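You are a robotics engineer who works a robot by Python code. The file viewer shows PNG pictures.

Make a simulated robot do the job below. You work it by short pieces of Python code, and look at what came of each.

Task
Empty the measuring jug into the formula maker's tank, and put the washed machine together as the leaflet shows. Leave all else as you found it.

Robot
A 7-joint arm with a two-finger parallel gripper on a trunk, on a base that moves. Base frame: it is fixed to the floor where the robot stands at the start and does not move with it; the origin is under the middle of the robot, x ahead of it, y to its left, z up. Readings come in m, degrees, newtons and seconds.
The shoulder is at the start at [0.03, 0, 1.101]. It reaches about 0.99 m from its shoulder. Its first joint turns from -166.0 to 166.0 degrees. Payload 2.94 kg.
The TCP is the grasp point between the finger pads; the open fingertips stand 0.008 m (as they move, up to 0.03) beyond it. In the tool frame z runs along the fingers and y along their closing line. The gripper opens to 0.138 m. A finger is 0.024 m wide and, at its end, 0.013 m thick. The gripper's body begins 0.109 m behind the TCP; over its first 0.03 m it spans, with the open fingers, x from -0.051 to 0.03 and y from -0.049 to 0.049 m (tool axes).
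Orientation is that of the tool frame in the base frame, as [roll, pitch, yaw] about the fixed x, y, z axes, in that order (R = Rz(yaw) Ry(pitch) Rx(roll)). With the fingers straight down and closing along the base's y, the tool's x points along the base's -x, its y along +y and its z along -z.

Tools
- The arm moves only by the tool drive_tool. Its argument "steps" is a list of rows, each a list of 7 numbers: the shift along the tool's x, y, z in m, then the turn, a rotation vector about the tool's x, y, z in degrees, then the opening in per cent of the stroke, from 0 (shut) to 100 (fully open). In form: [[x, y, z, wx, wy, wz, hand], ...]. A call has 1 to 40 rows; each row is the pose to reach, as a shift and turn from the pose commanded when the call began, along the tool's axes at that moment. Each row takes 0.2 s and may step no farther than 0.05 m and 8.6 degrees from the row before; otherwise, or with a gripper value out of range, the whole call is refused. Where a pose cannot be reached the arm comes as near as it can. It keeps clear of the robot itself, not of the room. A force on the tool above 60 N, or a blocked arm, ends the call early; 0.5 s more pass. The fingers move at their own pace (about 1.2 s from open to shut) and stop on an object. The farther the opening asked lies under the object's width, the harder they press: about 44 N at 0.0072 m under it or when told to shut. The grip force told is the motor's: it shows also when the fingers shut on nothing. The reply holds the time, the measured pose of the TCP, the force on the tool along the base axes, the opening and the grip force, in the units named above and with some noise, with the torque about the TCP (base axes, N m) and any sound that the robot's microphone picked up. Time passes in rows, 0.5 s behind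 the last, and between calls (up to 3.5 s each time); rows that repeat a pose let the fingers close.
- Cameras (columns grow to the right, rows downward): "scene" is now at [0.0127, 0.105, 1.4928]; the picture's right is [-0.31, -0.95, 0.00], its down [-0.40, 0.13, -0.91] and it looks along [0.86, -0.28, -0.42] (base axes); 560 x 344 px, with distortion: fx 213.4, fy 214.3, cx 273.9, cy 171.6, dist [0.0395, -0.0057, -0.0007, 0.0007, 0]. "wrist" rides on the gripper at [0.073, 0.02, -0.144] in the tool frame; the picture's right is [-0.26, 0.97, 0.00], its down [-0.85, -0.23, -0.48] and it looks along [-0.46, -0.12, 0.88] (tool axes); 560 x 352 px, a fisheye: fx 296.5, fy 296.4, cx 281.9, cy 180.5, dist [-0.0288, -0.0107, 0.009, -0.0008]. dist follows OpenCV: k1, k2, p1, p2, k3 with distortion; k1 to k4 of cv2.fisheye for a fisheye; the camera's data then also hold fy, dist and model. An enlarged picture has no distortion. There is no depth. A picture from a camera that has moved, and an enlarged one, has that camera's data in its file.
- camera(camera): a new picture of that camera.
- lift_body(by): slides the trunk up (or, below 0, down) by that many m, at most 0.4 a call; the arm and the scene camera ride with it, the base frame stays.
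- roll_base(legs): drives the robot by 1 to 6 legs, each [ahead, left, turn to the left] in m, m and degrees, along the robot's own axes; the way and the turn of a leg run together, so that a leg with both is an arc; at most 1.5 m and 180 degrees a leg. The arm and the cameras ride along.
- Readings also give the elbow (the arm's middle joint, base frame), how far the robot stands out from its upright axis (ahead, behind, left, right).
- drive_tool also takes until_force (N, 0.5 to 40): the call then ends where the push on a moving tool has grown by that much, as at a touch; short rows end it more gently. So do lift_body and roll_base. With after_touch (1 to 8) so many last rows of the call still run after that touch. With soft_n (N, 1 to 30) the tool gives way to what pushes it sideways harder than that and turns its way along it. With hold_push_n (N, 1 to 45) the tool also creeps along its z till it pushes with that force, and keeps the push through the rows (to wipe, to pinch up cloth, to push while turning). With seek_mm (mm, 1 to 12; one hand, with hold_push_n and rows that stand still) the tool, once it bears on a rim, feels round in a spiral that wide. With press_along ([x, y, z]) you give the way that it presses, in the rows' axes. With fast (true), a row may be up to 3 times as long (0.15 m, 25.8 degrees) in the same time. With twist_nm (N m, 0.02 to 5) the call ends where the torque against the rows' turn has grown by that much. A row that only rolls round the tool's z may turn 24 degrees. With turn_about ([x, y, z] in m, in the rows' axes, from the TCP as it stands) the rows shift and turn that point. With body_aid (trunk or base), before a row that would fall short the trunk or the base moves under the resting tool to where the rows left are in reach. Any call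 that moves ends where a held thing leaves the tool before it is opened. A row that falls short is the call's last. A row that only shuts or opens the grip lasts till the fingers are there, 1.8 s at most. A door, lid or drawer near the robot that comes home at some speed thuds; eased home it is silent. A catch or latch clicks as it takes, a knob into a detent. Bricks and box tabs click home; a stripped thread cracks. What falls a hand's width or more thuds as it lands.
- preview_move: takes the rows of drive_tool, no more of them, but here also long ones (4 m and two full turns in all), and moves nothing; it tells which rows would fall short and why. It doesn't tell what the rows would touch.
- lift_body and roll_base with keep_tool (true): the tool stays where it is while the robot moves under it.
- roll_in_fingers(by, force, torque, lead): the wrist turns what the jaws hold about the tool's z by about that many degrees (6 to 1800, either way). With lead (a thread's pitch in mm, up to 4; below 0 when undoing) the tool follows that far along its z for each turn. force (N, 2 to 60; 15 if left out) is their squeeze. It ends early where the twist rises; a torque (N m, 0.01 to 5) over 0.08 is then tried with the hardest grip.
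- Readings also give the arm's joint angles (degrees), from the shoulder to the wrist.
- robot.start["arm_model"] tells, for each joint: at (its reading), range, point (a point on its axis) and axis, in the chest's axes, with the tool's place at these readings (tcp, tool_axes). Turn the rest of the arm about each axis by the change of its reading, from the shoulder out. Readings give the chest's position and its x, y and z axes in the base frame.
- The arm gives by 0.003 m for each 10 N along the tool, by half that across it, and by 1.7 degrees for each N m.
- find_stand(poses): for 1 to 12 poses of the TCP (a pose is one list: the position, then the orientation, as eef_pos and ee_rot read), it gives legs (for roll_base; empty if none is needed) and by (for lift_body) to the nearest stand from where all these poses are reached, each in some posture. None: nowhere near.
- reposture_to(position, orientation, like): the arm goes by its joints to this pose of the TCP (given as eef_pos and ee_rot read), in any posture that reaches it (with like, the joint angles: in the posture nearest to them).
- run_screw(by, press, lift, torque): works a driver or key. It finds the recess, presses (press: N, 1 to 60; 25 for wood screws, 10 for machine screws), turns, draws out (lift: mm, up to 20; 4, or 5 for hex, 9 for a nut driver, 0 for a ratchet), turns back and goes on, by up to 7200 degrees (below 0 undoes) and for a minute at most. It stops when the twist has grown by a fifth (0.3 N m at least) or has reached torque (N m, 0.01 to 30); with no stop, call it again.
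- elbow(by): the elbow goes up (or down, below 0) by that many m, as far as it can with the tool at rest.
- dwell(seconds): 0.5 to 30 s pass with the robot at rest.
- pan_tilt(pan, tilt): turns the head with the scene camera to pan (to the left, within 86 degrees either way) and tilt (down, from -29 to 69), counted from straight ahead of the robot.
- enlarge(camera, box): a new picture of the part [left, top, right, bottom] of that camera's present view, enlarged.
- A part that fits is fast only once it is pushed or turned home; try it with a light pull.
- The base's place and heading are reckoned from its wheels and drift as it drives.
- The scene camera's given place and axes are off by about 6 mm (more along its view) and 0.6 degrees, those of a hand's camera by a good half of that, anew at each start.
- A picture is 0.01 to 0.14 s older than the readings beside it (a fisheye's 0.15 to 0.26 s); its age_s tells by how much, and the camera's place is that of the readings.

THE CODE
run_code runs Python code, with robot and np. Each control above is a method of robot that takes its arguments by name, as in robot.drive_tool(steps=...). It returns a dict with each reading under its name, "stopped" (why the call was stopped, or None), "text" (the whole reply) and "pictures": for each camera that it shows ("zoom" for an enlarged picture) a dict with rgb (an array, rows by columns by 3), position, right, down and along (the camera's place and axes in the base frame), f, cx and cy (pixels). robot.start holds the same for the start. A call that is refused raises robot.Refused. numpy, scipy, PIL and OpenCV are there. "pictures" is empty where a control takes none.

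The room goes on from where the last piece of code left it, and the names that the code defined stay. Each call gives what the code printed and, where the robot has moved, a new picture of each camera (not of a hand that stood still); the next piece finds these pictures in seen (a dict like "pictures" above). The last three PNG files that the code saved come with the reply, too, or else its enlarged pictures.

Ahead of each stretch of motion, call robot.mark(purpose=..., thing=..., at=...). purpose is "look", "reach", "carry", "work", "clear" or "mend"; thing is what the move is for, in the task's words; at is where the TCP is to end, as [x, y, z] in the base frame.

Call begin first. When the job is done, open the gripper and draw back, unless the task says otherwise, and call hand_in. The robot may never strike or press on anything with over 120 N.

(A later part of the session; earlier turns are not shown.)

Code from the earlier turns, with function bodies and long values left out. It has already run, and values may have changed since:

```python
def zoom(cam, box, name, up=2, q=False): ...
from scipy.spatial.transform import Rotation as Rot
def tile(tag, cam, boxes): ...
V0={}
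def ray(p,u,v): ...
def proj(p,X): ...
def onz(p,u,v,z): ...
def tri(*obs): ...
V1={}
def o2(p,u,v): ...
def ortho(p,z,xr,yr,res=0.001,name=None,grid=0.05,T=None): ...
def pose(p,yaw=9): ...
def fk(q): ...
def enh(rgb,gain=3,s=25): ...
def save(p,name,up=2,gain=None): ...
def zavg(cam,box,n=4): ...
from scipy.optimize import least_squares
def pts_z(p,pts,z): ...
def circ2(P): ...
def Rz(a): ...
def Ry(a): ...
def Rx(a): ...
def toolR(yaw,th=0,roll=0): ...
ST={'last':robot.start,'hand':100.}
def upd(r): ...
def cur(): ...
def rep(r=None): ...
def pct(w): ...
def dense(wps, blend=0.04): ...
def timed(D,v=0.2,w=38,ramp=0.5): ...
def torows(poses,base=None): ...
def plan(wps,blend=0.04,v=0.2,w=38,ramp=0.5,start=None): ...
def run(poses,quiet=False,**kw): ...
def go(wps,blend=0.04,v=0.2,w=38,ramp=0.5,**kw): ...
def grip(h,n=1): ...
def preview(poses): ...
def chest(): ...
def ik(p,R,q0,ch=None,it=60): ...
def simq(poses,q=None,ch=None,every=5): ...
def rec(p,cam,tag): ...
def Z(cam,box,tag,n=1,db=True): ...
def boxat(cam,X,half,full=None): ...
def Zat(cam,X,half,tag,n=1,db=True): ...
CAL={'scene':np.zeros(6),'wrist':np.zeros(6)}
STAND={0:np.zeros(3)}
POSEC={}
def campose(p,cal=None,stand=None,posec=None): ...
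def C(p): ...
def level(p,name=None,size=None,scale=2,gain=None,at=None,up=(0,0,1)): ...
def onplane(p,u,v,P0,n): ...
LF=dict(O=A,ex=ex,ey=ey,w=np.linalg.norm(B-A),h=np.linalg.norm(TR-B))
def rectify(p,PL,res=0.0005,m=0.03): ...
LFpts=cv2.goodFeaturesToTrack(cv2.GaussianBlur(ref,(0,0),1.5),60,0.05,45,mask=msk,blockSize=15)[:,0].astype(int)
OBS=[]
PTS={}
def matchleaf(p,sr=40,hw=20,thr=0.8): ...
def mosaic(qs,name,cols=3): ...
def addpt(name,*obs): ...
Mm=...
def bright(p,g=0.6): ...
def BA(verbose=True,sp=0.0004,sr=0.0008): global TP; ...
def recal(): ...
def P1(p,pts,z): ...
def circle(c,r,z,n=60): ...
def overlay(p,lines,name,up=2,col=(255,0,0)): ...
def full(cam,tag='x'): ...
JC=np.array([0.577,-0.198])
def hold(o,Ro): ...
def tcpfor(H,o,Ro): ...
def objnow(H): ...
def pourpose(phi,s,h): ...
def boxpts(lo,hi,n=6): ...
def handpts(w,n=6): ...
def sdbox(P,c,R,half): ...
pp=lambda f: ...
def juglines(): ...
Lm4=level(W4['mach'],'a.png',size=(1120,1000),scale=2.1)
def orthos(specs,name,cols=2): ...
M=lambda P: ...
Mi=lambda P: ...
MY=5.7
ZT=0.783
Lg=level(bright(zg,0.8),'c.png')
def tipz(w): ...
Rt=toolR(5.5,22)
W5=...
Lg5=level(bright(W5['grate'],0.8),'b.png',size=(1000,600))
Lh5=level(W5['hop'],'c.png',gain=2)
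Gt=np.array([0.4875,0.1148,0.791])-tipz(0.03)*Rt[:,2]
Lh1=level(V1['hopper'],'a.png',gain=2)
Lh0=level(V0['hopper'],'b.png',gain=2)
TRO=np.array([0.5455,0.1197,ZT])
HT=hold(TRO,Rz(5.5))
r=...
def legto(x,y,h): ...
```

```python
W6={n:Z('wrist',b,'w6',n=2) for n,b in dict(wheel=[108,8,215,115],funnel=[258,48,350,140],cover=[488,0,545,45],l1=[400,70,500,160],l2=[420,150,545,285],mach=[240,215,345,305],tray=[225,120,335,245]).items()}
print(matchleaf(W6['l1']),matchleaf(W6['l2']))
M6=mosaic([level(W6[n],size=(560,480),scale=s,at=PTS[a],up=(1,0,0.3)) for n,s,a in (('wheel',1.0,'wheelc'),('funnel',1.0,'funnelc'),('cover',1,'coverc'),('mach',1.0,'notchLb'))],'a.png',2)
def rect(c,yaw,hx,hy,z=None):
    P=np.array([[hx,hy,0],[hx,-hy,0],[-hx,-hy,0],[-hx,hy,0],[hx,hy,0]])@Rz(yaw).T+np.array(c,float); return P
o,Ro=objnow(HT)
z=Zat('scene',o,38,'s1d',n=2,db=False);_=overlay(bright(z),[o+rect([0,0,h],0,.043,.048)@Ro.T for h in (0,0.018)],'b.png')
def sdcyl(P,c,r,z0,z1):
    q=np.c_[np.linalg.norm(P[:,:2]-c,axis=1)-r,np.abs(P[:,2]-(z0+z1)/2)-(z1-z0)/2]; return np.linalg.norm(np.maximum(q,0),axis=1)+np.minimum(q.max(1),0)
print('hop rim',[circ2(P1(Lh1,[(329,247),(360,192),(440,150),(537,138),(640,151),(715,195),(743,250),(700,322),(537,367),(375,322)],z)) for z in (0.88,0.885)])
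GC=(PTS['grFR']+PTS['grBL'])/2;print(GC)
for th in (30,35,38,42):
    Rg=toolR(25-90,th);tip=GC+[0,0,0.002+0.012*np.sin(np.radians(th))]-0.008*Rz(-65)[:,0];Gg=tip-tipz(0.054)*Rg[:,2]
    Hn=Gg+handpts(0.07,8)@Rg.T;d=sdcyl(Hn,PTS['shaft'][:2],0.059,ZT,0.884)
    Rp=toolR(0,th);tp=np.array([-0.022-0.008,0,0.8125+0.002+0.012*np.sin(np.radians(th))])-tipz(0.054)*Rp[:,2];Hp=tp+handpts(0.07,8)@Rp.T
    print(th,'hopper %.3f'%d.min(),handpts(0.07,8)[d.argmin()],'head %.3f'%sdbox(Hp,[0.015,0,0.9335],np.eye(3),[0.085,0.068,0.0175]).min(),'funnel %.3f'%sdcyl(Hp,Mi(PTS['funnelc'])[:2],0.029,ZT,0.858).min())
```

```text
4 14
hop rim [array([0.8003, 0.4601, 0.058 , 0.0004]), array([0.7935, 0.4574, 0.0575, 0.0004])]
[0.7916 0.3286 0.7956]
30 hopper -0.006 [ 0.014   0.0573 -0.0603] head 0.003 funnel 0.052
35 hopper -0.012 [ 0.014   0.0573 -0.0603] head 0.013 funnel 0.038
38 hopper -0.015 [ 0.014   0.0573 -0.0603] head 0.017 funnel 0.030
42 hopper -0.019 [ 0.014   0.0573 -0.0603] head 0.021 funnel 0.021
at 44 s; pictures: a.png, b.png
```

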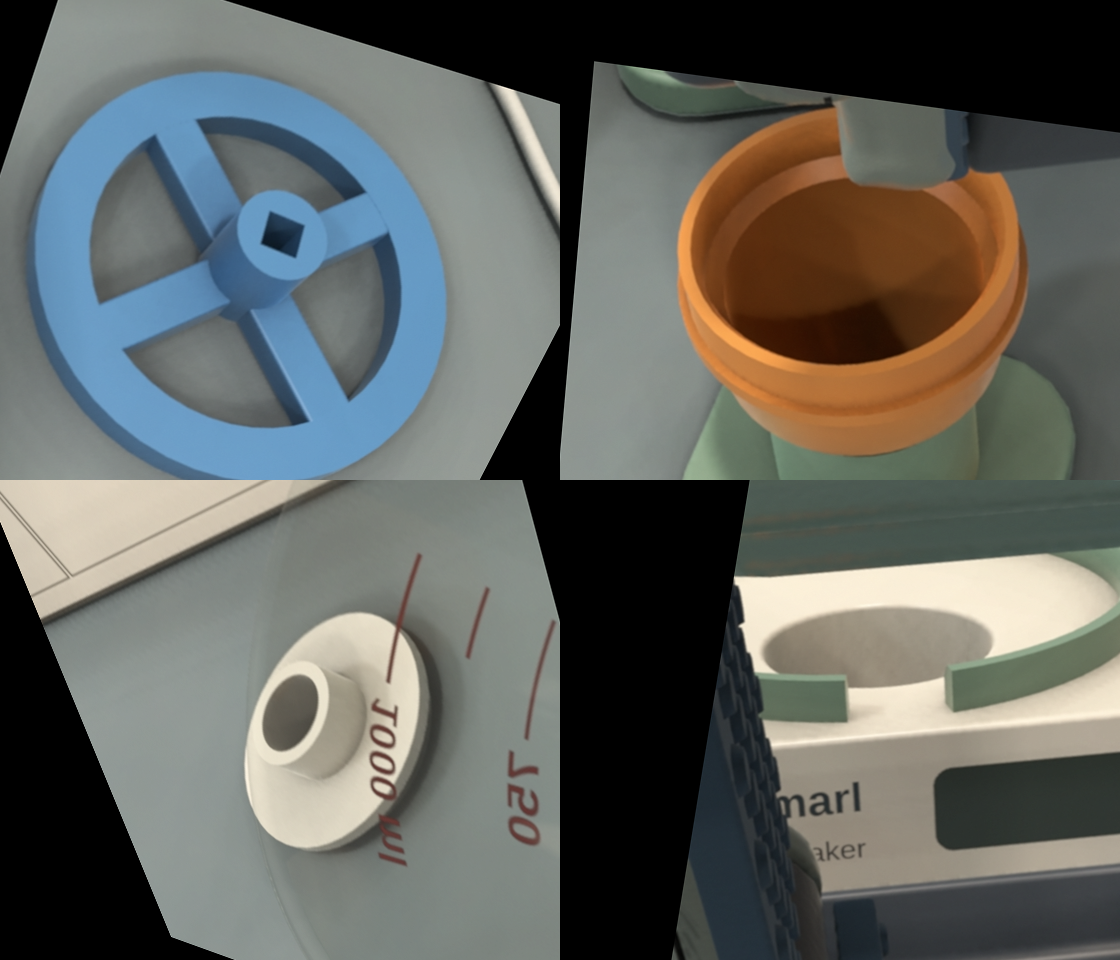

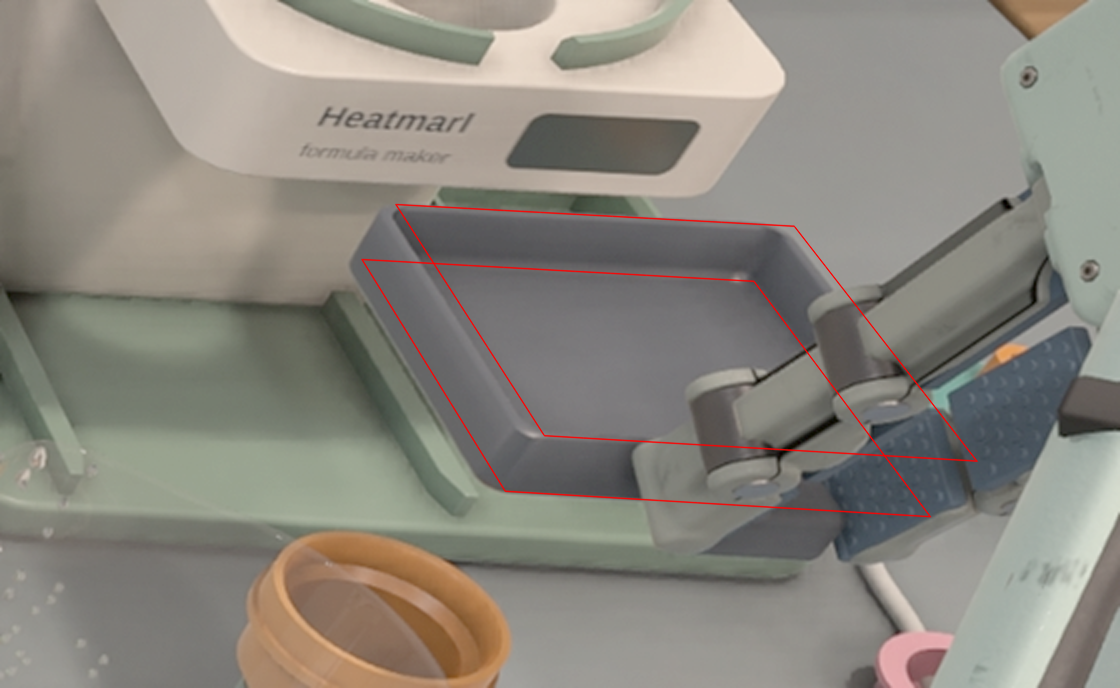

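```python
addpt('wheelc',(M6[0],283,235));addpt('wheel1',(M6[0],122,349));addpt('wheel2',(M6[0],311,421));addpt('funnelc',(M6[1],850,235));addpt('coverc',(M6[2],291,713));addpt('notchL',(M6[3],847,681));addpt('notchLb',(M6[3],847,722))
BA(True,sp=0.0008,sr=0.002);recal()
for th in (35,38):
    Rg=toolR(25-90,th);fc=(PTS['finFR']+PTS['finFL'])/2;tip=np.r_[fc[:2],0.7956+0.002+0.012*np.sin(np.radians(th))]-0.006*Rz(-65)[:,0];Gg=tip-tipz(0.01)*Rg[:,2]
    Hn=Gg+handpts(0.02,8)@Rg.T;d=sdcyl(Hn,PTS['shaft'][:2],0.059,ZT,0.885);print(th,d.min(),handpts(0.02,8)[d.argmin()])
    print(ik(Gg,Rg,[-25,50,0,70,-40,50,60],(np.array([0.185,0.08,1.1]),Rz(9.5))))
r=upd(robot.roll_base(legs=[legto(0.185,0.08,9.5)],keep_tool=True));rep(r)
```

```text
wheelc [ 0.6182 -0.445   0.81  ] [0.0008]
wheel1 [ 0.5972 -0.4123  0.7896] [0.0011]
wheel2 [ 0.5798 -0.4544  0.7906] [0.0015]
funnelc [ 0.6754 -0.3043  0.8574] [0.0008]
coverc [ 0.5976 -0.0027  0.8006] [0.0016]
notchL [ 0.7867 -0.3142  0.958 ] [0.0014]
notchLb [ 0.7874 -0.3144  0.9497] [0.0007]
scene [-0.4146  1.1914  7.5635] [ 0.331  -0.4816 -0.6206] sd [1.4132 1.5534 1.4473] [0.1226 0.1046 0.1035]
wrist [ 4.8139  3.5608 -0.2188] [ 0.2852  0.1232 -0.0084] sd [0.2883 0.3927 0.5902] [0.0826 0.0736 0.0663]
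tp [ 0.0117  0.007  -0.0261  0.0124  0.0835 -0.0278] tool res mrad [0.3 0.8 3.  3.1 2.2 1.4 0.7 0.8 0.1 0.2 0.9 0.3 0.7]
s0 rms mrad 0.24 [ 0.02  0.3  -0.19] [-0.003 -0.     0.024]
s1 rms mrad 0.28 [ 0.2  -0.26  0.07] [-0.01  -0.009  0.001]
w0 rms mrad 0.50 [0.72 0.28 0.04] [-0.001 -0.112 -0.017]
w1 rms mrad 0.29 [-0.37  0.05 -0.07] [0.079 0.031 0.006]
w2 rms mrad 0.68 [-0.03 -0.07 -1.57] [-0.027  0.067  0.028]
w3 rms mrad 0.18 [-0.   -0.84  0.08] [-0.038 -0.018 -0.093]
w4 rms mrad 0.35 [ 0.17 -0.42  0.66] [-0.027 -0.025  0.051]
w5 rms mrad 0.10 [ 0.06  0.45 -0.31] [0.007 0.022 0.039]
s1c rms mrad 0.12 [ 0.   -0.05  0.  ] [-0.011 -0.001 -0.013]
w6 rms mrad 0.66 [-0.8   0.49  1.07] [0.072 0.059 0.071]
s1b rms mrad nan [ 0.04  0.07 -0.01] [ 0.015 -0.003  0.017]
stands {0: array([0., 0., 0.])}
wheelc [ 0.6191 -0.4452  0.8093] [0.8 0.7 0.9] [0.5 0.5 1.6 0.2 0.2 0.2 0.1]
wheel1 [ 0.5978 -0.4123  0.7892] [0.8 0.7 0.9] [0.3 0.1 0.9 0.6 3.9 0.5 2.7]
wheel2 [ 0.5808 -0.455   0.7897] [0.8 0.7 0.9] [0.4 0.6 1.2 0.1 0.9 0.8 1.4]
coverc [ 0.5977 -0.0027  0.8005] [0.7 0.6 0.8] [0.1 0.2 0.4 0.5 0.2 0.4]
sockFL [ 0.8059 -0.4113  0.8177] [1.2 0.9 1. ] [0.6 0.5 0.7 0.2 0.4]
sockFR [ 0.813  -0.4784  0.8175] [1.3 1.  1. ] [0.4 0.6 0.3 0.2 0.3]
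sockFLb [ 0.8065 -0.4118  0.796 ] [1.3 0.9 1. ] [0.2 0.7 0.3 0.5 0.7]
notchL [ 0.7884 -0.3145  0.9576] [1.  0.6 0.8] [0.6 1.  0.4 0.7 0.6 0.7]
notchLb [ 0.7881 -0.3142  0.9493] [1.  0.6 0.8] [0.5 0.3 0.3 0.4 0.5]
disp [ 0.7847 -0.352   0.9314] [1.1 0.8 0.9] [0.2 0.2 0.1 0.1]
railR [ 0.7877 -0.3825  0.8034] [1.2 0.8 1. ] [0.3 0.4 0.7 0.3 0.6]
railL [ 0.7772 -0.2708  0.8032] [1.6 0.7 1.2] [0.3 0.3 0.1]
funnelc [ 0.676 -0.304  0.857] [0.8 0.6 0.8] [0.3 0.4 0.5 0.1]
grFR [0.7698 0.2751 0.7941] [5.7 2.2 2.8] [0.2 0.1]
grBR [0.8487 0.3119 0.7946] [6.2 2.5 2.7] [0.1 0. ]
grBL [0.8155 0.3829 0.7951] [5.4 3.  2.6] [0.2 0.1]
finFR [0.7771 0.3003 0.8085] [5.4 2.3 2.5] [0.1 0.1]
finFL [0.7612 0.336  0.8084] [5.  2.6 2.4] [0.1 0. ]
finBR [0.8243 0.3222 0.8084] [5.7 2.5 2.5] [0.1 0.1]
finBL [0.808  0.358  0.8085] [5.3 2.8 2.4] [0.1 0. ]
shaft [0.7952 0.4587 0.8723] [1.9 1.6 1.5] [0.3 0.3 0.2]
hophole [0.7909 0.4779 0.8118] [2.1 1.7 1.8] [0.1 0.1 0. ]
hopH1 [0.8511 0.4683 0.8734] [2.2 1.7 1.7] [0.1 0.1 0.1]
hopH2 [0.8506 0.4681 0.8216] [2.3 1.7 1.8] [0.  0.1 0.1]
35 0.0096641588044412 [ 0.014   0.036  -0.0557]
(array([-45.1843,  63.6421, -27.6518,  69.3323, -10.6077,  59.8609,
       110.6139]), np.float64(4.899923743757334e-06))
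38 0.007404193708124354 [ 0.014   0.036  -0.0557]
(array([-46.7025,  65.3884, -28.915 ,  67.9832, -11.7401,  61.4406,
       112.2748]), np.float64(3.5237735944670495e-05))
clock 48.5 | stopped None | eef_pos [0.6184, -0.3449, 0.9612] | ee_rot [179.9, 21.8, -174.4] | contact_force [0.5, -1.0, 0.1] | wrist_torque [0.01, 0.03, 0.03] | opening 0.0302 | finger_force 43.3 | joint angles [44.9, 36.2, -27.3, 90.5, 44.6, 54.7, -88.8] | elbow [0.3949, -0.0676, 1.3716] | robot x, y, heading [0.1832, 0.0807, 9.0] | chest position [0.1801, 0.0792, 1.1]
at 48 s; pictures: scene, wrist
```

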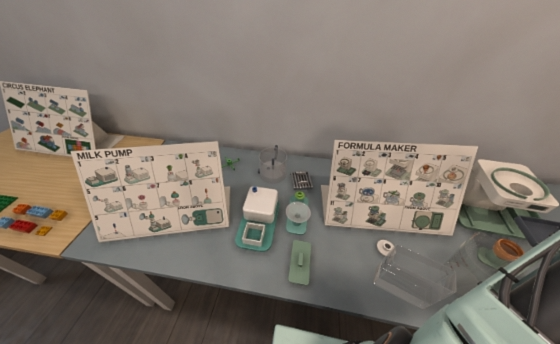

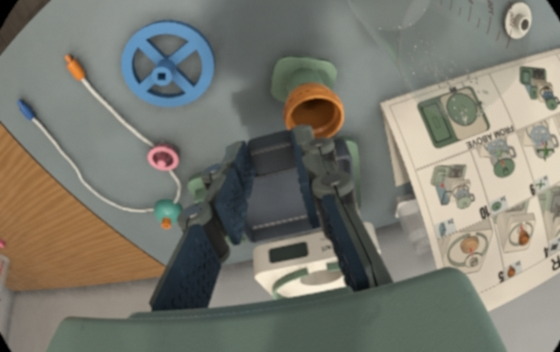

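```python
ST['stand']=1;STAND[1]=np.zeros(3)
def curraw():
    r=ST['last']; return np.array(r['eef_pos'],float), Rot.from_euler('xyz',r['ee_rot'],degrees=True).as_matrix()
def cur():
    p,R=curraw();s=STAND[ST['stand']];return Rz(s[2])@p+np.r_[s[:2],0],Rz(s[2])@R
def chest():
    r=ST['last'];s=STAND[ST['stand']]; return Rz(s[2])@np.array(r['chest position'],float)+np.r_[s[:2],0],Rz(s[2])@np.array(r['chest axes'],float).T
def basepose():
    b=ST['last']['robot x, y, heading'];s=STAND[ST['stand']];return np.r_[Rz(s[2])[:2,:2]@np.array(b[:2])+s[:2],b[2]+s[2]]
def legto(x,y,h):
    bx,by,bh=basepose();d=Rz(-bh)[:2,:2]@np.array([x-bx,y-by]);t=np.radians(h-bh)
    if abs(t)>1e-3:
        V=np.array([[np.sin(t),np.cos(t)-1],[1-np.cos(t),np.sin(t)]])/t; d=np.linalg.solve(V,d)
    return [round(float(d[0]),4),round(float(d[1]),4),round(float(h-bh),2)]
def mark(purpose,thing,at):
    s=STAND[ST['stand']];a=Rz(-s[2])@(np.array(at,float)-np.r_[s[:2],0]);robot.mark(purpose=purpose,thing=thing,at=a.round(3).tolist())
ks=[k for k in range(len(LFpts)) if len({p['tag'] for n,p,u,v in OBS if n=='L%d'%k and p['cam']=='wrist'})>0]
ab=np.array([[1,LFpts[k][0]*0.0005-0.03,LF['h']+0.03-LFpts[k][1]*0.0005] for k in range(len(LFpts))])
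sol=np.linalg.lstsq(ab[ks],np.array([PTS['L%d'%k] for k in ks]),rcond=None)[0]
print(len(ks),np.std(ab[ks]@sol-np.array([PTS['L%d'%k] for k in ks]),0),np.linalg.norm(sol[1:],axis=1))
LF.update(O=sol[0],ex=sol[1],ey=sol[2])
LP={'L%d'%k:(PTS['L%d'%k].copy() if k in ks else ab[k]@sol) for k in range(len(LFpts))}
def leafobs(cam,tag,sr=40):
    f=full(cam);H,W=f['rgb'].shape[:2];n0=len(OBS)
    for a in (0.25,0.75):
        for b in (0.25,0.72):
            Q=np.array([LF['O']+(a+da)*LF['w']*LF['ex']+(b+db)*LF['h']*LF['ey'] for da in (-.27,.27) for db in (-.27,.27)])
            if ((Q-f['position'])@f['along']<0.02).any(): continue
            uv=proj(f,Q);lo=np.maximum(uv.min(0),0);hi=np.minimum(uv.max(0),[W,H])
            if (hi-lo<20).any(): continue
            try: p=Z(cam,[*lo,*hi],tag,db=False)
            except robot.Refused: continue
            matchleaf(p,sr=sr)
    ob=OBS[n0:];del OBS[n0:];return ob
def angres(ob,**kw):
    out=[];cache={}
    for n,p,u,v in ob:
        if id(p) not in cache: cache[id(p)]=campose(p,**kw)
        o,R=cache[id(p)];X=LP[n] if isinstance(n,str) and n in LP else (PTS[n] if isinstance(n,str) else n)
        w=R.T@(X-o);d=p.get('Rv',np.eye(3))@np.array([(u-p['cx'])/p['f'],(v-p['cy'])/p['f'],1]);out.append(w-np.linalg.norm(w)*d/np.linalg.norm(d))
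    return np.array(out)
def reloc(ob,apply=True):
    s=ST['stand']
    r=least_squares(lambda x:angres(ob,stand={s:x}).ravel()/0.001,STAND[s],x_scale=[.001,.001,.1],loss='soft_l1')
    c=np.array([0.8,-0.3,0]);print('n',len(ob),'stand',r.x,'rms mm %.2f'%np.sqrt((r.fun**2).mean()*3),'shift at machine',(Rz(r.x[2])@c-c)[:2]+r.x[:2])
    if apply: STAND[s]=r.x
obs_s=leafobs('scene','s3');obs_w=leafobs('wrist','w7')
reloc(obs_s,False);reloc(obs_w,False);reloc(obs_s+obs_w)
W7={n:Z('wrist',b,'w7',n=2) for n,b in dict(wheel=[115,10,220,118],funnel=[262,50,356,142],mach=[245,215,350,305]).items()}
M7=mosaic([level(W7[n],size=(560,480),scale=s,at=PTS[a],up=(1,0,0.3)) for n,s,a in (('wheel',1.0,'wheelc'),('mach',1.0,'notchLb'))],'a.png',2)
S3={n:Zat('scene',X,h,'s3',n=2) for n,X,h in (('mach',[0.83,-0.35,0.87],65),('grate',[0.79,0.329,0.8],24),('hop',[0.795,0.458,0.84],36),('stir',[0.79,0.66,0.8],24))}
Lm3=level(S3['mach'],'b.png')
M3=mosaic([level(S3[n],size=(700,600),scale=s,at=a) for n,s,a in (('grate',2,GC),('hop',1.6,[0.795,0.458,0.84]))],'c.png',2)
```

```text
48 [0.0003 0.0005 0.0003] [1.0205 1.02  ]
n 66 stand [0.0033 0.0001 0.0227] rms mm 0.29 shift at machine [0.0034 0.0004]
n 56 stand [ 0.004  -0.0006  0.2912] rms mm 0.41 shift at machine [0.0055 0.0035]
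n 122 stand [0.003  0.0007 0.0203] rms mm 1.01 shift at machine [0.0031 0.001 ]
at 48 s; pictures: a.png, b.png, c.png
```

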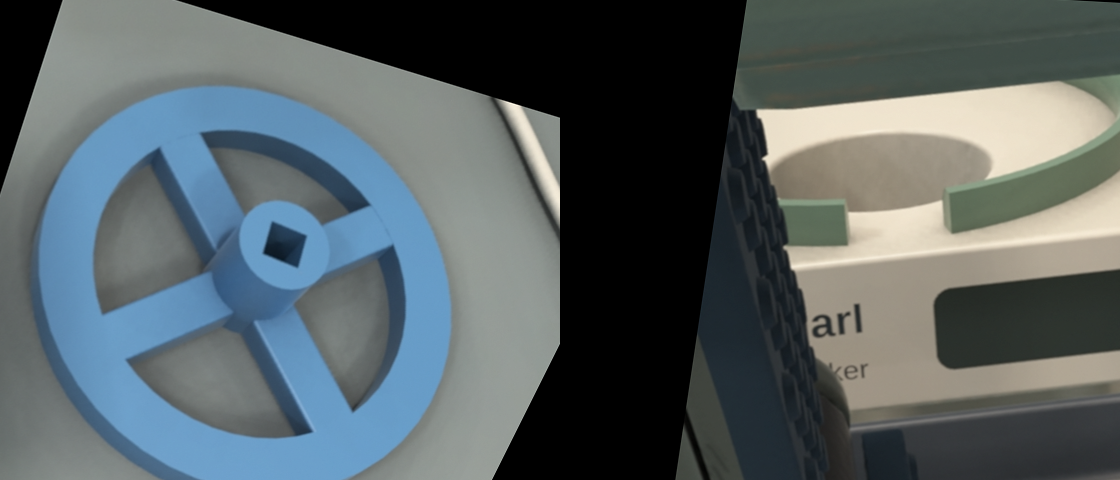

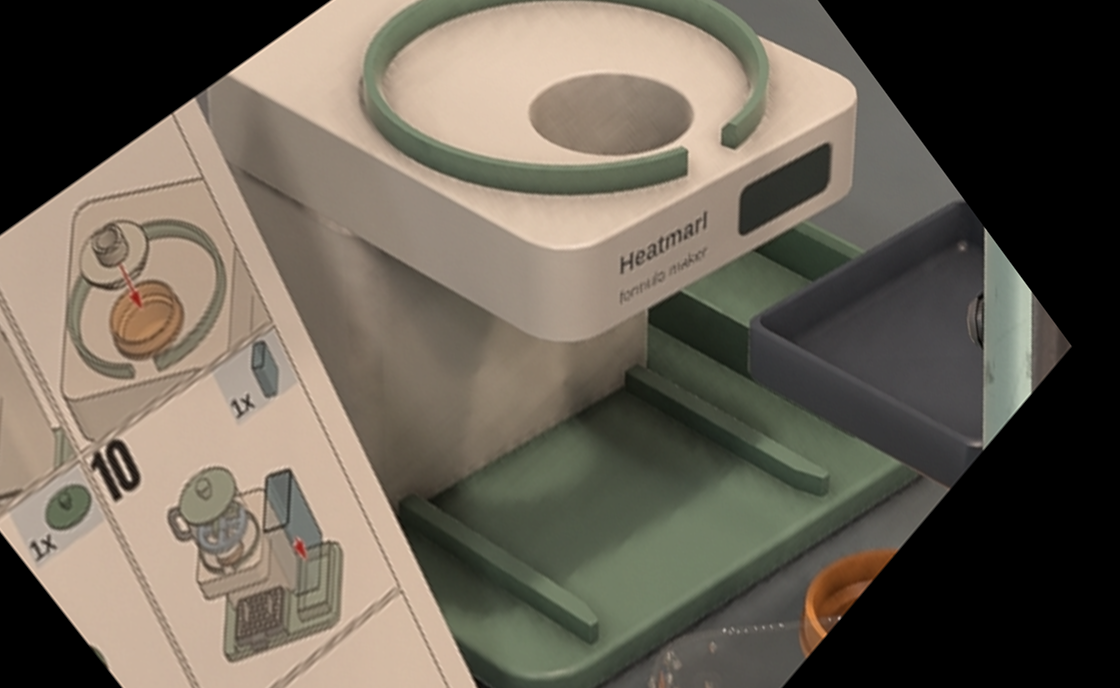

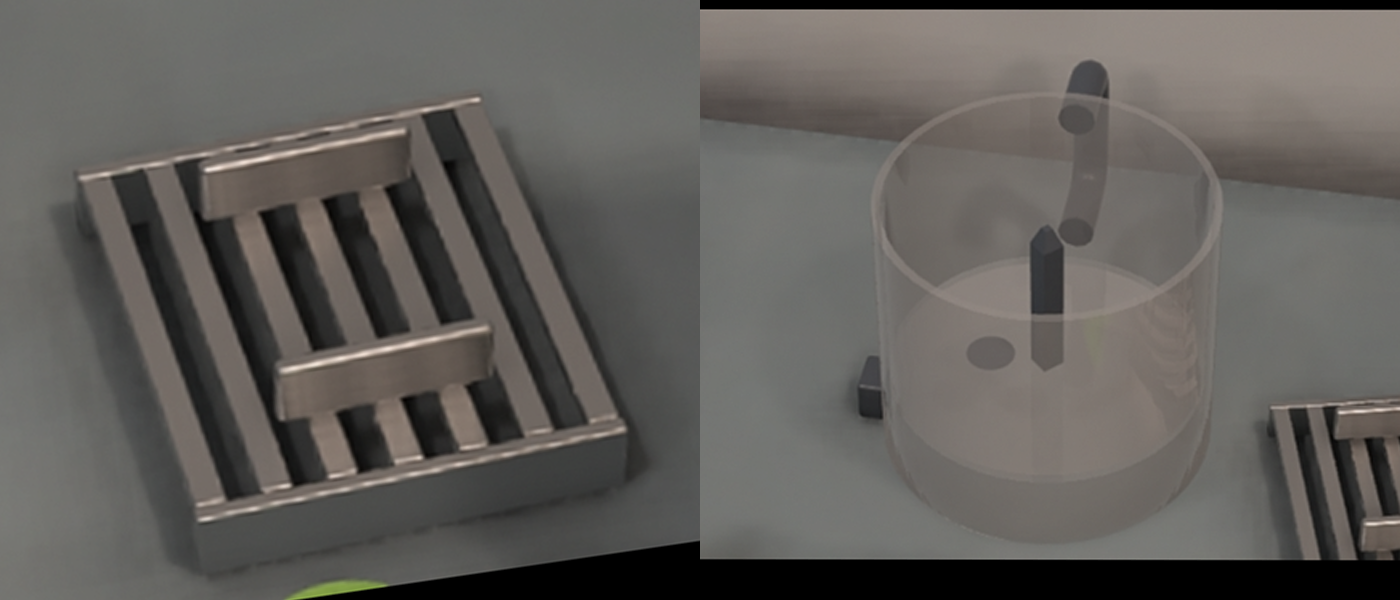

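```python
OBS[:]=[o for o in OBS if not (o[0]=='wheel1' and o[1]['tag']=='w2')]
OBS+=obs_s+obs_w
addpt('wheelc',(M7[0],285,245));addpt('wheel1',(M7[0],126,360));addpt('wheel2',(M7[0],314,432));addpt('notchL',(M7[1],848,205));addpt('notchLb',(M7[1],848,245))
addpt('notchL',(Lm3,688,151));addpt('notchLb',(Lm3,687,174));addpt('disp',(Lm3,785,190));addpt('railR',(Lm3,830,475));addpt('railL',(Lm3,598,622))
for n,u,v in (('grFR',627,425),('grBR',481,96),('grBL',76,173),('finFR',494,326),('finFL',275,368),('finBR',410,127),('finBL',200,166)): addpt(n,(M3[0],u,v))
for n,u,v in (('shaft',1047,228),('hophole',990.5,353),('hopH1',1076,119),('hopH2',1075,232)): addpt(n,(M3[1],u,v))
BA(True,sp=0.0008,sr=0.002);recal()
LP.update({'L%d'%k:PTS['L%d'%k].copy() for k in ks})
zr=PTS['notchL'][2];zh=PTS['notchLb'][2]
print('hole',circ2(P1(Lm4,[(428,408),(460,375),(535,361),(600,372),(637,405),(600,440),(530,452),(460,440)],zh)),circ2(P1(Mm[1],[(996,257),(1020,233),(1067,223),(1115,232),(1138,256),(1115,281),(1067,290),(1020,281)],zh)))
print('ring outer',circ2(P1(Lm4,[(218,362),(250,304),(350,262),(480,247),(600,261),(700,305),(731,355),(631,443)],zr)))
```

```text
wheelc [ 0.6189 -0.4454  0.8093] [0.0013]
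wheel1 [ 0.5977 -0.4123  0.7893] [0.0012]
wheel2 [ 0.5804 -0.4549  0.79  ] [0.0017]
notchL [ 0.7885 -0.3148  0.9571] [0.0017]
notchLb [ 0.7888 -0.3148  0.9489] [0.0013]
notchL [ 0.7885 -0.3148  0.9571] [0.0002]
notchLb [ 0.7888 -0.3147  0.9488] [0.0002]
disp [ 0.7846 -0.3519  0.9314] [0.0007]
railR [ 0.7879 -0.3824  0.8033] [0.0002]
railL [ 0.7764 -0.2706  0.8036] [0.0004]
grFR [0.7707 0.2754 0.7937] [0.0002]
grBR [0.8493 0.3123 0.7942] [0.0004]
grBL [0.8167 0.3835 0.7945] [0.0005]
finFR [0.7773 0.3004 0.8083] [0.0001]
finFL [0.7618 0.3366 0.8079] [0.0006]
finBR [0.8248 0.3225 0.8081] [0.0002]
finBL [0.8088 0.3585 0.8081] [0.0004]
shaft [0.7953 0.4587 0.8722] [0.0004]
hophole [0.7913 0.4783 0.8116] [0.0004]
hopH1 [0.8514 0.4686 0.8732] [0.0003]
hopH2 [0.8511 0.4684 0.8214] [0.0004]
scene [0.0847 1.2351 6.9638] [ 0.3486 -0.508  -0.5958] sd [1.2211 1.4443 1.3166] [0.1107 0.0895 0.0918]
wrist [ 4.8032  3.532  -0.2995] [0.26   0.1277 0.0017] sd [0.2755 0.3844 0.5877] [0.0784 0.0693 0.0642]
tp [ 0.0117  0.0069 -0.0262  0.0125  0.0835 -0.028 ] tool res mrad [0.3 0.7 3.  3.1 2.2 1.5 0.6 0.7 0.2 0.2 1.  0.2 0.7]
s0 rms mrad 0.25 [ 0.09  0.39 -0.21] [ 0.003 -0.001  0.017]
s1 rms mrad 0.29 [0.14 0.   0.1 ] [-0.011 -0.007  0.013]
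w0 rms mrad 0.60 [0.54 0.29 0.09] [ 0.01  -0.094 -0.013]
w1 rms mrad 0.29 [-0.36  0.04 -0.03] [ 0.093  0.062 -0.001]
w2 rms mrad 0.30 [-0.14 -0.41 -1.4 ] [-0.001  0.127  0.053]
w3 rms mrad 0.19 [ 0.06 -0.88  0.01] [-0.045 -0.019 -0.099]
w4 rms mrad 0.36 [ 0.17 -0.47  0.61] [-0.026 -0.038  0.06 ]
w5 rms mrad 0.14 [ 0.15  0.66 -0.37] [0.003 0.016 0.055]
s1c rms mrad 0.16 [-0.02  0.01  0.04] [ 0.01  -0.008  0.003]
w6 rms mrad 0.38 [-0.58  0.32  0.95] [0.086 0.081 0.073]
s3 rms mrad 0.19 [ 0.12 -0.47 -0.01] [-0.03  -0.002 -0.029]
w7 rms mrad 0.35 [-0.12  0.47  0.07] [-0.033 -0.119 -0.001]
s1b rms mrad nan [ 0.05  0.1  -0.03] [ 0.024 -0.003  0.026]
stands {0: array([0., 0., 0.]), 1: array([0.0033, 0.0012, 0.0684])}
wheelc [ 0.6193 -0.4453  0.809 ] [0.8 0.7 0.8] [0.4 0.5 1.5 0.2 0.4 0.2 0.1 0.4]
wheel1 [ 0.5981 -0.4118  0.7891] [0.7 0.6 0.9] [0.7 0.5 1.5 0.4 0.1 1.1 0.2]
wheel2 [ 0.581  -0.4554  0.7894] [0.8 0.7 0.9] [0.4 0.6 1.6 0.5 0.6 0.8 0.9 0.6]
coverc [ 0.5979 -0.0026  0.8004] [0.7 0.6 0.8] [0.1 0.1 0.3 0.7 0.2 0.6]
sockFL [ 0.8064 -0.4115  0.8173] [1.2 0.8 0.9] [0.7 0.5 0.7 0.2 0.4]
sockFR [ 0.8135 -0.4788  0.8171] [1.2 0.9 1. ] [0.4 0.6 0.2 0.1 0.3]
sockFLb [ 0.807  -0.4121  0.7956] [1.2 0.8 1. ] [0.1 0.7 0.3 0.4 0.7]
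notchL [ 0.7888 -0.3147  0.9575] [0.9 0.6 0.8] [0.6 1.1 0.5 0.6 0.7 0.3 0.6 0.2]
notchLb [ 0.7883 -0.3143  0.9492] [0.9 0.6 0.8] [0.6 0.3 0.3 0.4 0.5 0.3 0.3]
disp [ 0.7849 -0.3521  0.9312] [1.1 0.7 0.8] [0.2 0.2 0.1 0.1 0.3]
railR [ 0.7882 -0.3828  0.803 ] [1.1 0.8 0.9] [0.4 0.5 0.5 0.3 0.6 0.2]
railL [ 0.7769 -0.2708  0.8034] [1.3 0.7 1.1] [0.1 0.6 0.1 0.4]
funnelc [ 0.6763 -0.3041  0.8568] [0.8 0.5 0.8] [0.3 0.4 0.5 0.1]
grFR [0.7708 0.2757 0.7939] [1.6 1.  1.4] [0.1 0.2 0.3]
grBR [0.8496 0.3125 0.7946] [1.9 1.2 1.5] [0.  0.1 0.1]
grBL [0.8169 0.3839 0.7948] [1.8 1.3 1.6] [0.2 0.2 0.2]
finFR [0.7775 0.3007 0.8086] [1.6 1.1 1.3] [0.3 0.  0.2]
finFL [0.7621 0.3367 0.8082] [1.5 1.1 1.4] [0.  0.2 0.4]
finBR [0.825  0.3227 0.8084] [1.7 1.1 1.5] [0.2 0.  0.2]
finBL [0.809  0.3588 0.8084] [1.7 1.2 1.5] [0.1 0.  0.1]
shaft [0.7954 0.4591 0.8725] [1.6 1.4 1.5] [0.2 0.3 0.3 0.2]
hophole [0.7915 0.4786 0.8119] [1.7 1.5 1.6] [0.1 0.2 0.1 0.1]
hopH1 [0.8516 0.4689 0.8735] [1.9 1.5 1.6] [0.1 0.1 0.1 0.1]
hopH2 [0.8512 0.4688 0.8217] [1.9 1.5 1.7] [0.  0.2 0.1 0.1]
hole [ 0.831  -0.3196  0.0253  0.0003] [ 0.8309 -0.3201  0.0256  0.0003]
ring outer [ 0.8531 -0.3187  0.0643  0.0005]
at 48 s; pictures: none, as the robot has not moved
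```

```python
MO=np.array([0.8531,-0.3187,0]);MY=5.8;ZT=0.7815;ZB=0.7955;ZH=0.949
for t in ('w7',): POSEC.pop(t)
reloc(obs_w+[o for o in OBS if o[1]['tag']=='w7' and o[0][0]!='L']*8)
OB={'head':lambda P:sdbox(P,M([0.015,0,0.9365]),Rz(MY),[0.085,0.068,0.0205]),
    'funnel':lambda P:sdcyl(P,PTS['funnelc'][:2],0.029,ZT,0.857),
    'jug':lambda P:np.minimum(sdcyl(P,JC,0.062,ZT,0.925),sdbox(P,np.r_[JC,0.87]-0.015*Rz(9.4)[:,0],Rz(9.4),[0.09,0.015,0.055])),
    'tank':lambda P:sdbox(P,[0.49,-0.034,0.857],Rz(79),[.066,.028,.076]),
    'leaf':lambda P:sdbox(P,LF['O']+LF['w']/2*LF['ex']+LF['h']/2*LF['ey'],np.array([LF['ex']/1.02,LF['ey']/1.02,np.cross(LF['ex'],LF['ey'])/1.04]).T,[0.211,0.15,0.003]),
    'hopper':lambda P:sdcyl(P,PTS['shaft'][:2],0.059,ZT,0.884)}
def check(poses,held=None,H=None):
    out={}
    for i,(p,R,h) in enumerate(poses):
        P=p+handpts(h/100*0.138)@R.T
        for nm,Q in (('hand',P),)+((('part',p+R@H[0]+held@(R@H[1]).T),) if held is not None else ()):
            for k,f in OB.items():
                d=f(Q).min()
                if d<out.get((nm,k),(0.05,))[0]: out[(nm,k)]=(round(float(d),4),i)
    print(len(poses),'rows',out)
Tp=lambda x,z,y=0:tcpfor(HT,M([x,y,z]),Rz(MY))
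ST['hand']=pct(0.022)
pl=plan([Tp(-0.145,0.875),Tp(-0.046,0.875),Tp(-0.046,ZB+0.013)],blend=[0.03,0.035],v=0.1)
check([(p,R,pct(0.03)) for p,R,h in pl+[Tp(-0.046,ZB)+(0,),Tp(-0.022,ZB)+(0,)]],np.r_[boxpts([-.043,-.048,0],[.043,.048,.018]),boxpts([-.065,-.015,0],[-.043,.015,.018])],HT)
_=preview(pl+[Tp(-0.02,ZB)+(16,)])
```

```text
n 96 stand [0.0037 0.0012 0.1091] rms mm 0.37 shift at machine [0.0043 0.0027]
15 rows {('part', 'head'): (0.023, 6), ('hand', 'funnel'): (0.0084, 13), ('hand', 'jug'): (0.0424, 13), ('part', 'funnel'): (0.018, 5), ('hand', 'head'): (0.0261, 14)}
every row is in reach
at 48 s; pictures: scene, wrist
```

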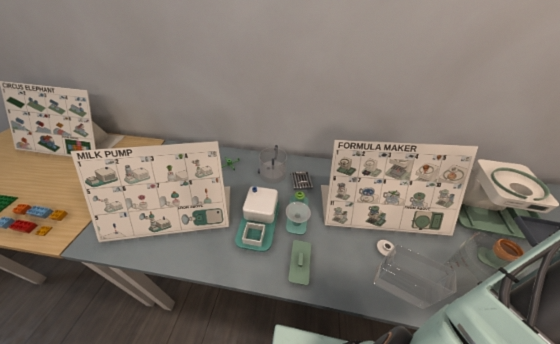

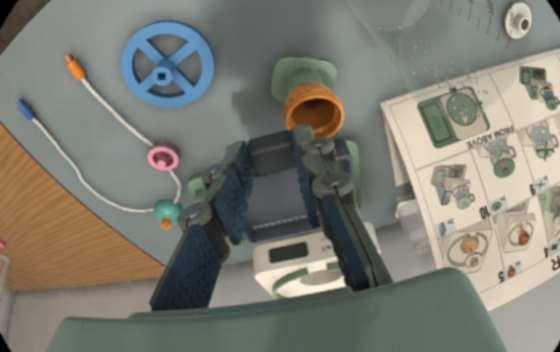

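```python
r=go([Tp(-0.145,0.878),Tp(-0.040,0.876),Tp(-0.040,ZB+0.015)],blend=[0.03,0.035],v=0.1)
def machlines():
    L=[M(rect([-0.025,s*0.0545,0.8032],0,0.046,0.0035)) for s in (1,-1)]
    L+=[M(circle((0,0),0.0643,0.9572)),M(circle((-0.0222,0.0008),0.0254,ZH)),M(rect([0.0147,-0.1208,0.8173],0,0.0705,0.0339)),M([[-0.0755,0.07,ZB],[-0.0755,-0.15,ZB]]),M([[0.0212,0.05,ZB],[0.0212,-0.05,ZB]])]
    return L
def traylines():
    o,Ro=objnow(HT);return [o+rect([0,0,h],0,.043,.048)@Ro.T for h in (-0.001,0.017)]
print(Mi(objnow(HT)[0]))
z=Zat('scene',M([-0.04,0,0.81]),38,'x',n=2,db=False);_=overlay(bright(z),machlines()+traylines(),'a.png')
z=Z('wrist',[170,70,390,290],'x',n=2,db=False);_=overlay(bright(z),machlines()+traylines()+[circle(PTS['funnelc'],0.027,0.8568)],'b.png')
```

```text
clock 51.3 | stopped None | eef_pos [0.7431, -0.3305, 0.8489] | ee_rot [-180.0, 22.0, -174.2] | contact_force [0.2, 0.7, 0.1] | wrist_torque [0.04, 0.0, -0.01] | opening 0.0302 | finger_force 43.1 | joint angles [40.6, 55.1, -22.1, 75.0, 49.7, 47.4, -81.4] | elbow [0.4721, -0.0891, 1.2814] | robot x, y, heading [0.1832, 0.0807, 9.0] | chest position [0.18, 0.0792, 1.1002]
    joints allow a turn about the tool's z of [260.0, -150.0]
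[-0.0401  0.0007  0.8125]
at 51 s; pictures: scene, wrist, a.png, b.png
```

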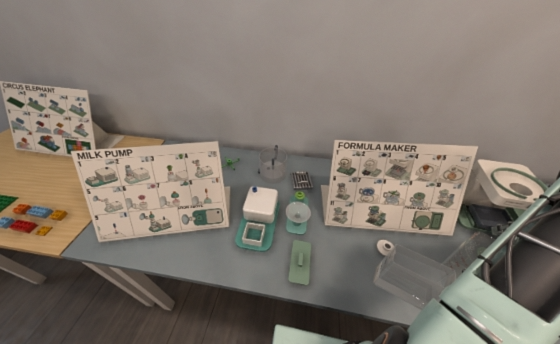

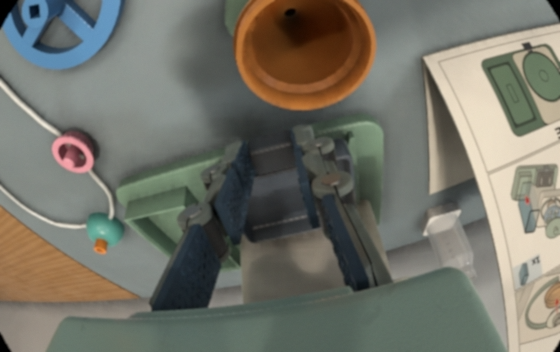

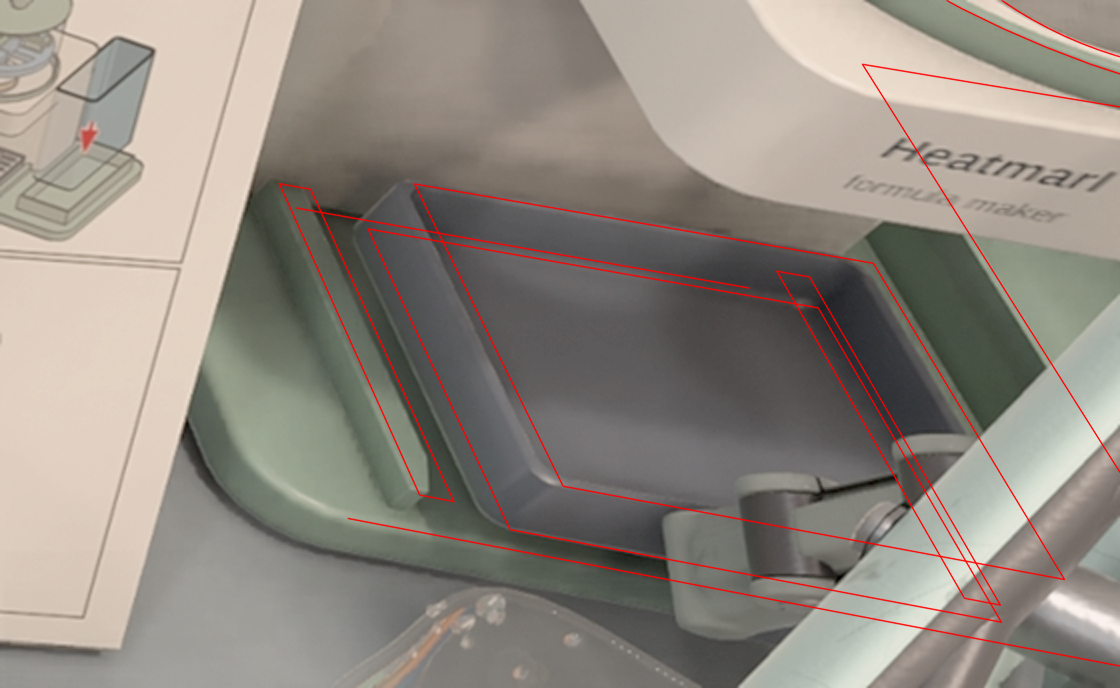

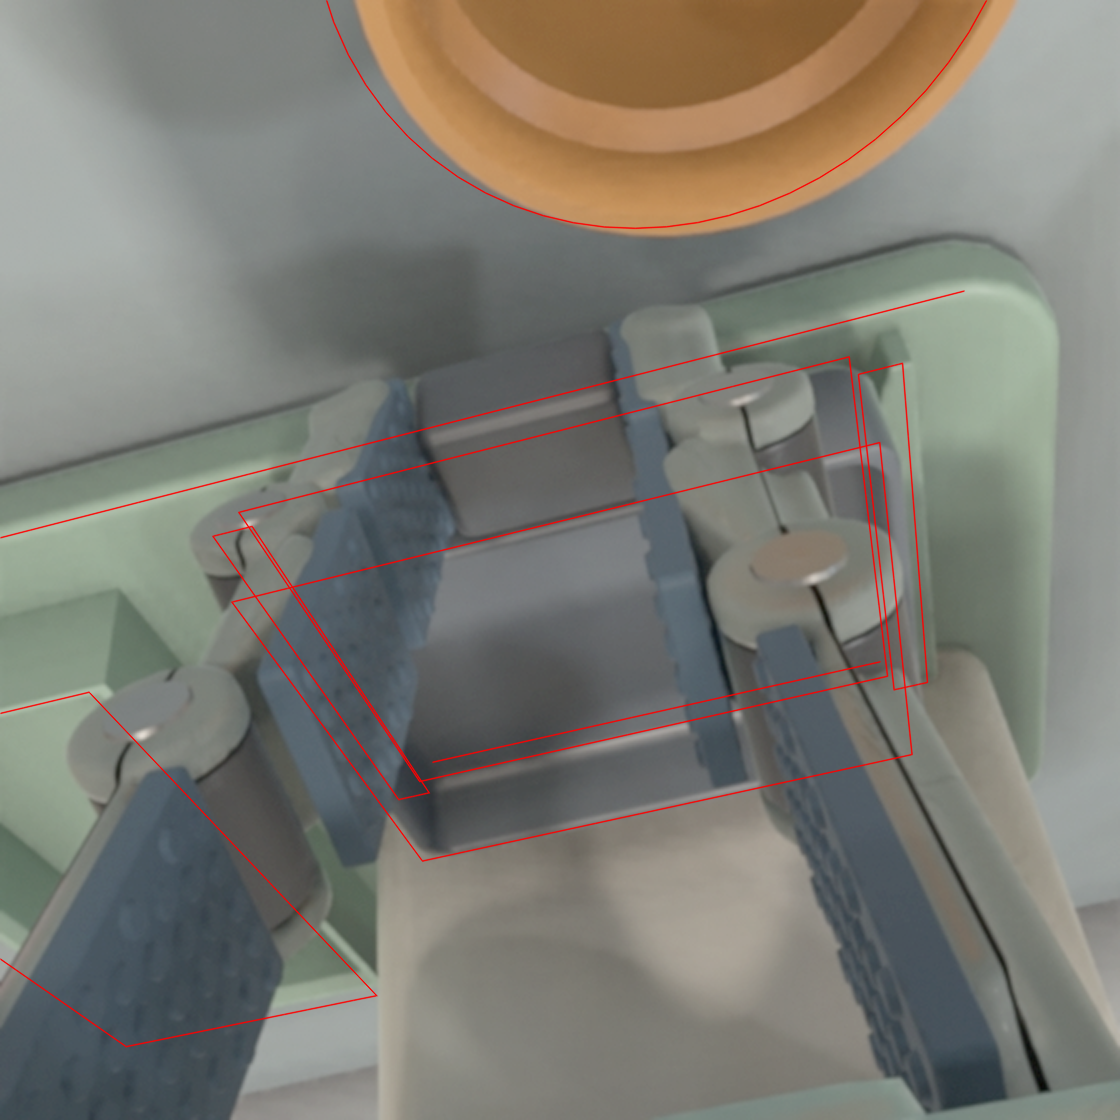

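```python
zs=Zat('scene',M([-0.04,0,0.81]),38,'x',n=3,db=False)
zt_=objnow(HT)[0][2]+0.0175
orthos([(bright(z),zt_,(-0.10,0.03),(-0.065,0.065),0.0002,0.01,M),(bright(zs),zt_,(-0.10,0.03),(-0.065,0.065),0.0002,0.01,M)],'a.png')
orthos([(bright(z),0.8032,(-0.10,0.03),(-0.065,0.065),0.0002,0.01,M),(bright(zs),0.8032,(-0.10,0.03),(-0.065,0.065),0.0002,0.01,M)],'b.png')
```

```text
at 51 s; pictures: a.png, b.png
```

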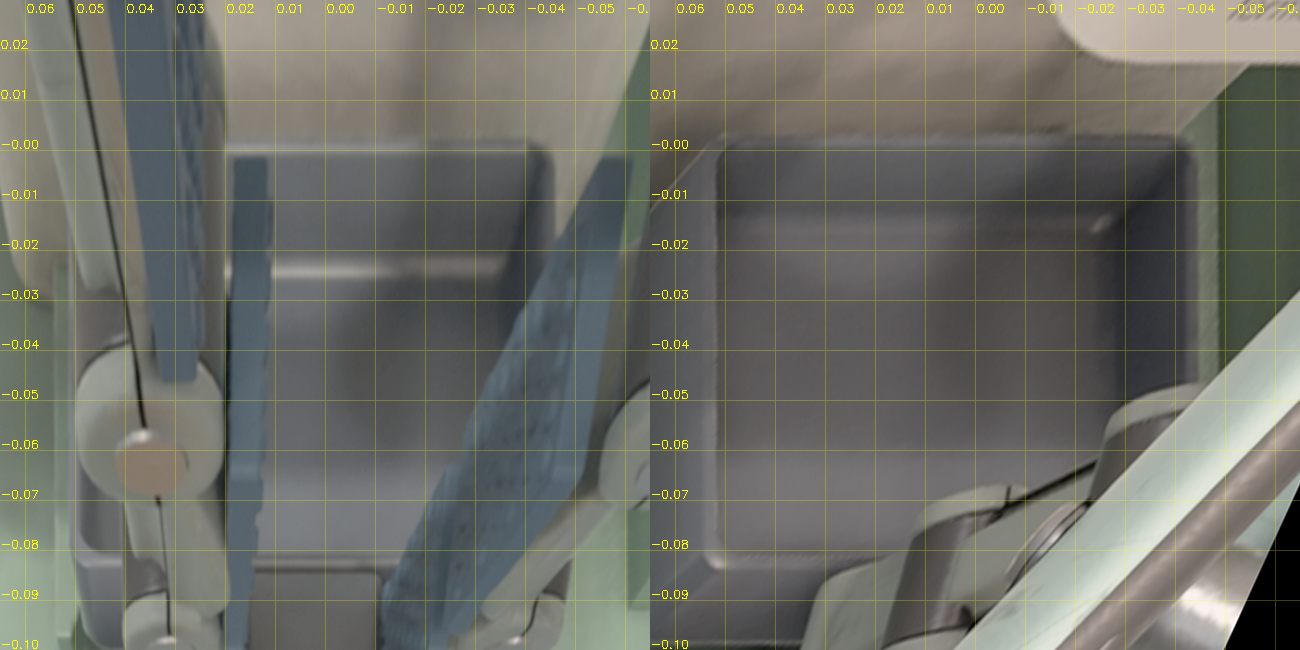

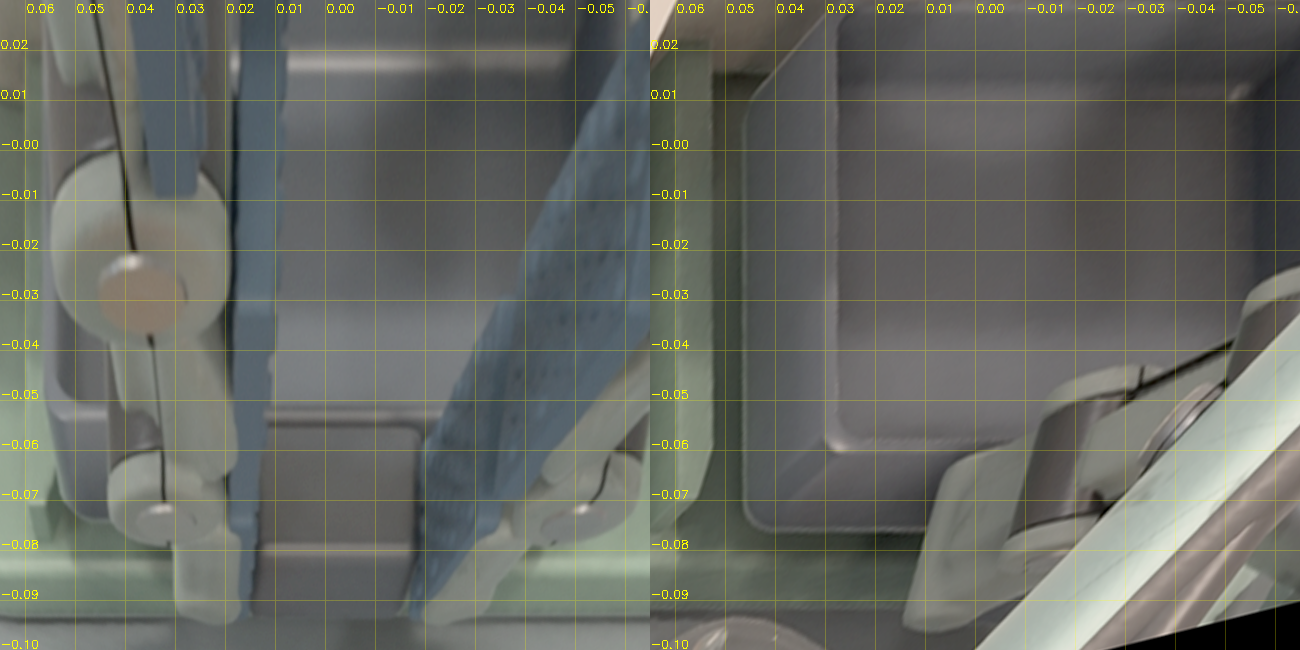

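```python
def dM(d): return Rz(MY)@np.array(d,float)
p0,Rr=cur()
r=go([(p0+dM([0.001,-0.0012,-0.004]),),(p0+dM([0.002,-0.0012,-0.0148]),),(p0+dM([0.023,-0.0012,-0.0152]),)],blend=0.002,v=0.02,ramp=0.3,until_force=3.5)
print(Mi(objnow(HT)[0]))
z=Zat('scene',M([-0.04,0,0.81]),38,'x',n=2,db=False);save(bright(z),'a.png')
```

```text
clock 52.6 | stopped stopped in row 4: the force on the tool changed by as much as was asked; the commanded pose now lies on the row's line, as far along as the tool got | eef_pos [0.745, -0.334, 0.8452] | ee_rot [-179.7, 22.1, -174.3] | contact_force [-0.1, 0.0, 0.8] | wrist_torque [-0.11, -0.09, -0.05] | opening 0.0302 | finger_force 42.6 | joint angles [40.9, 55.8, -21.8, 74.3, 49.7, 47.0, -81.5] | elbow [0.4708, -0.0961, 1.2752] | robot x, y, heading [0.1832, 0.0807, 9.0] | chest position [0.1798, 0.0793, 1.1001]
    joints allow a turn about the tool's z of [260.0, -150.0]
    stopped in row 4 the force on the tool changed by as much as was asked; the commanded pose now lies on the row's line, as far along as the tool got
[-0.0385 -0.0034  0.8089]
at 53 s; pictures: scene, wrist, a.png
```

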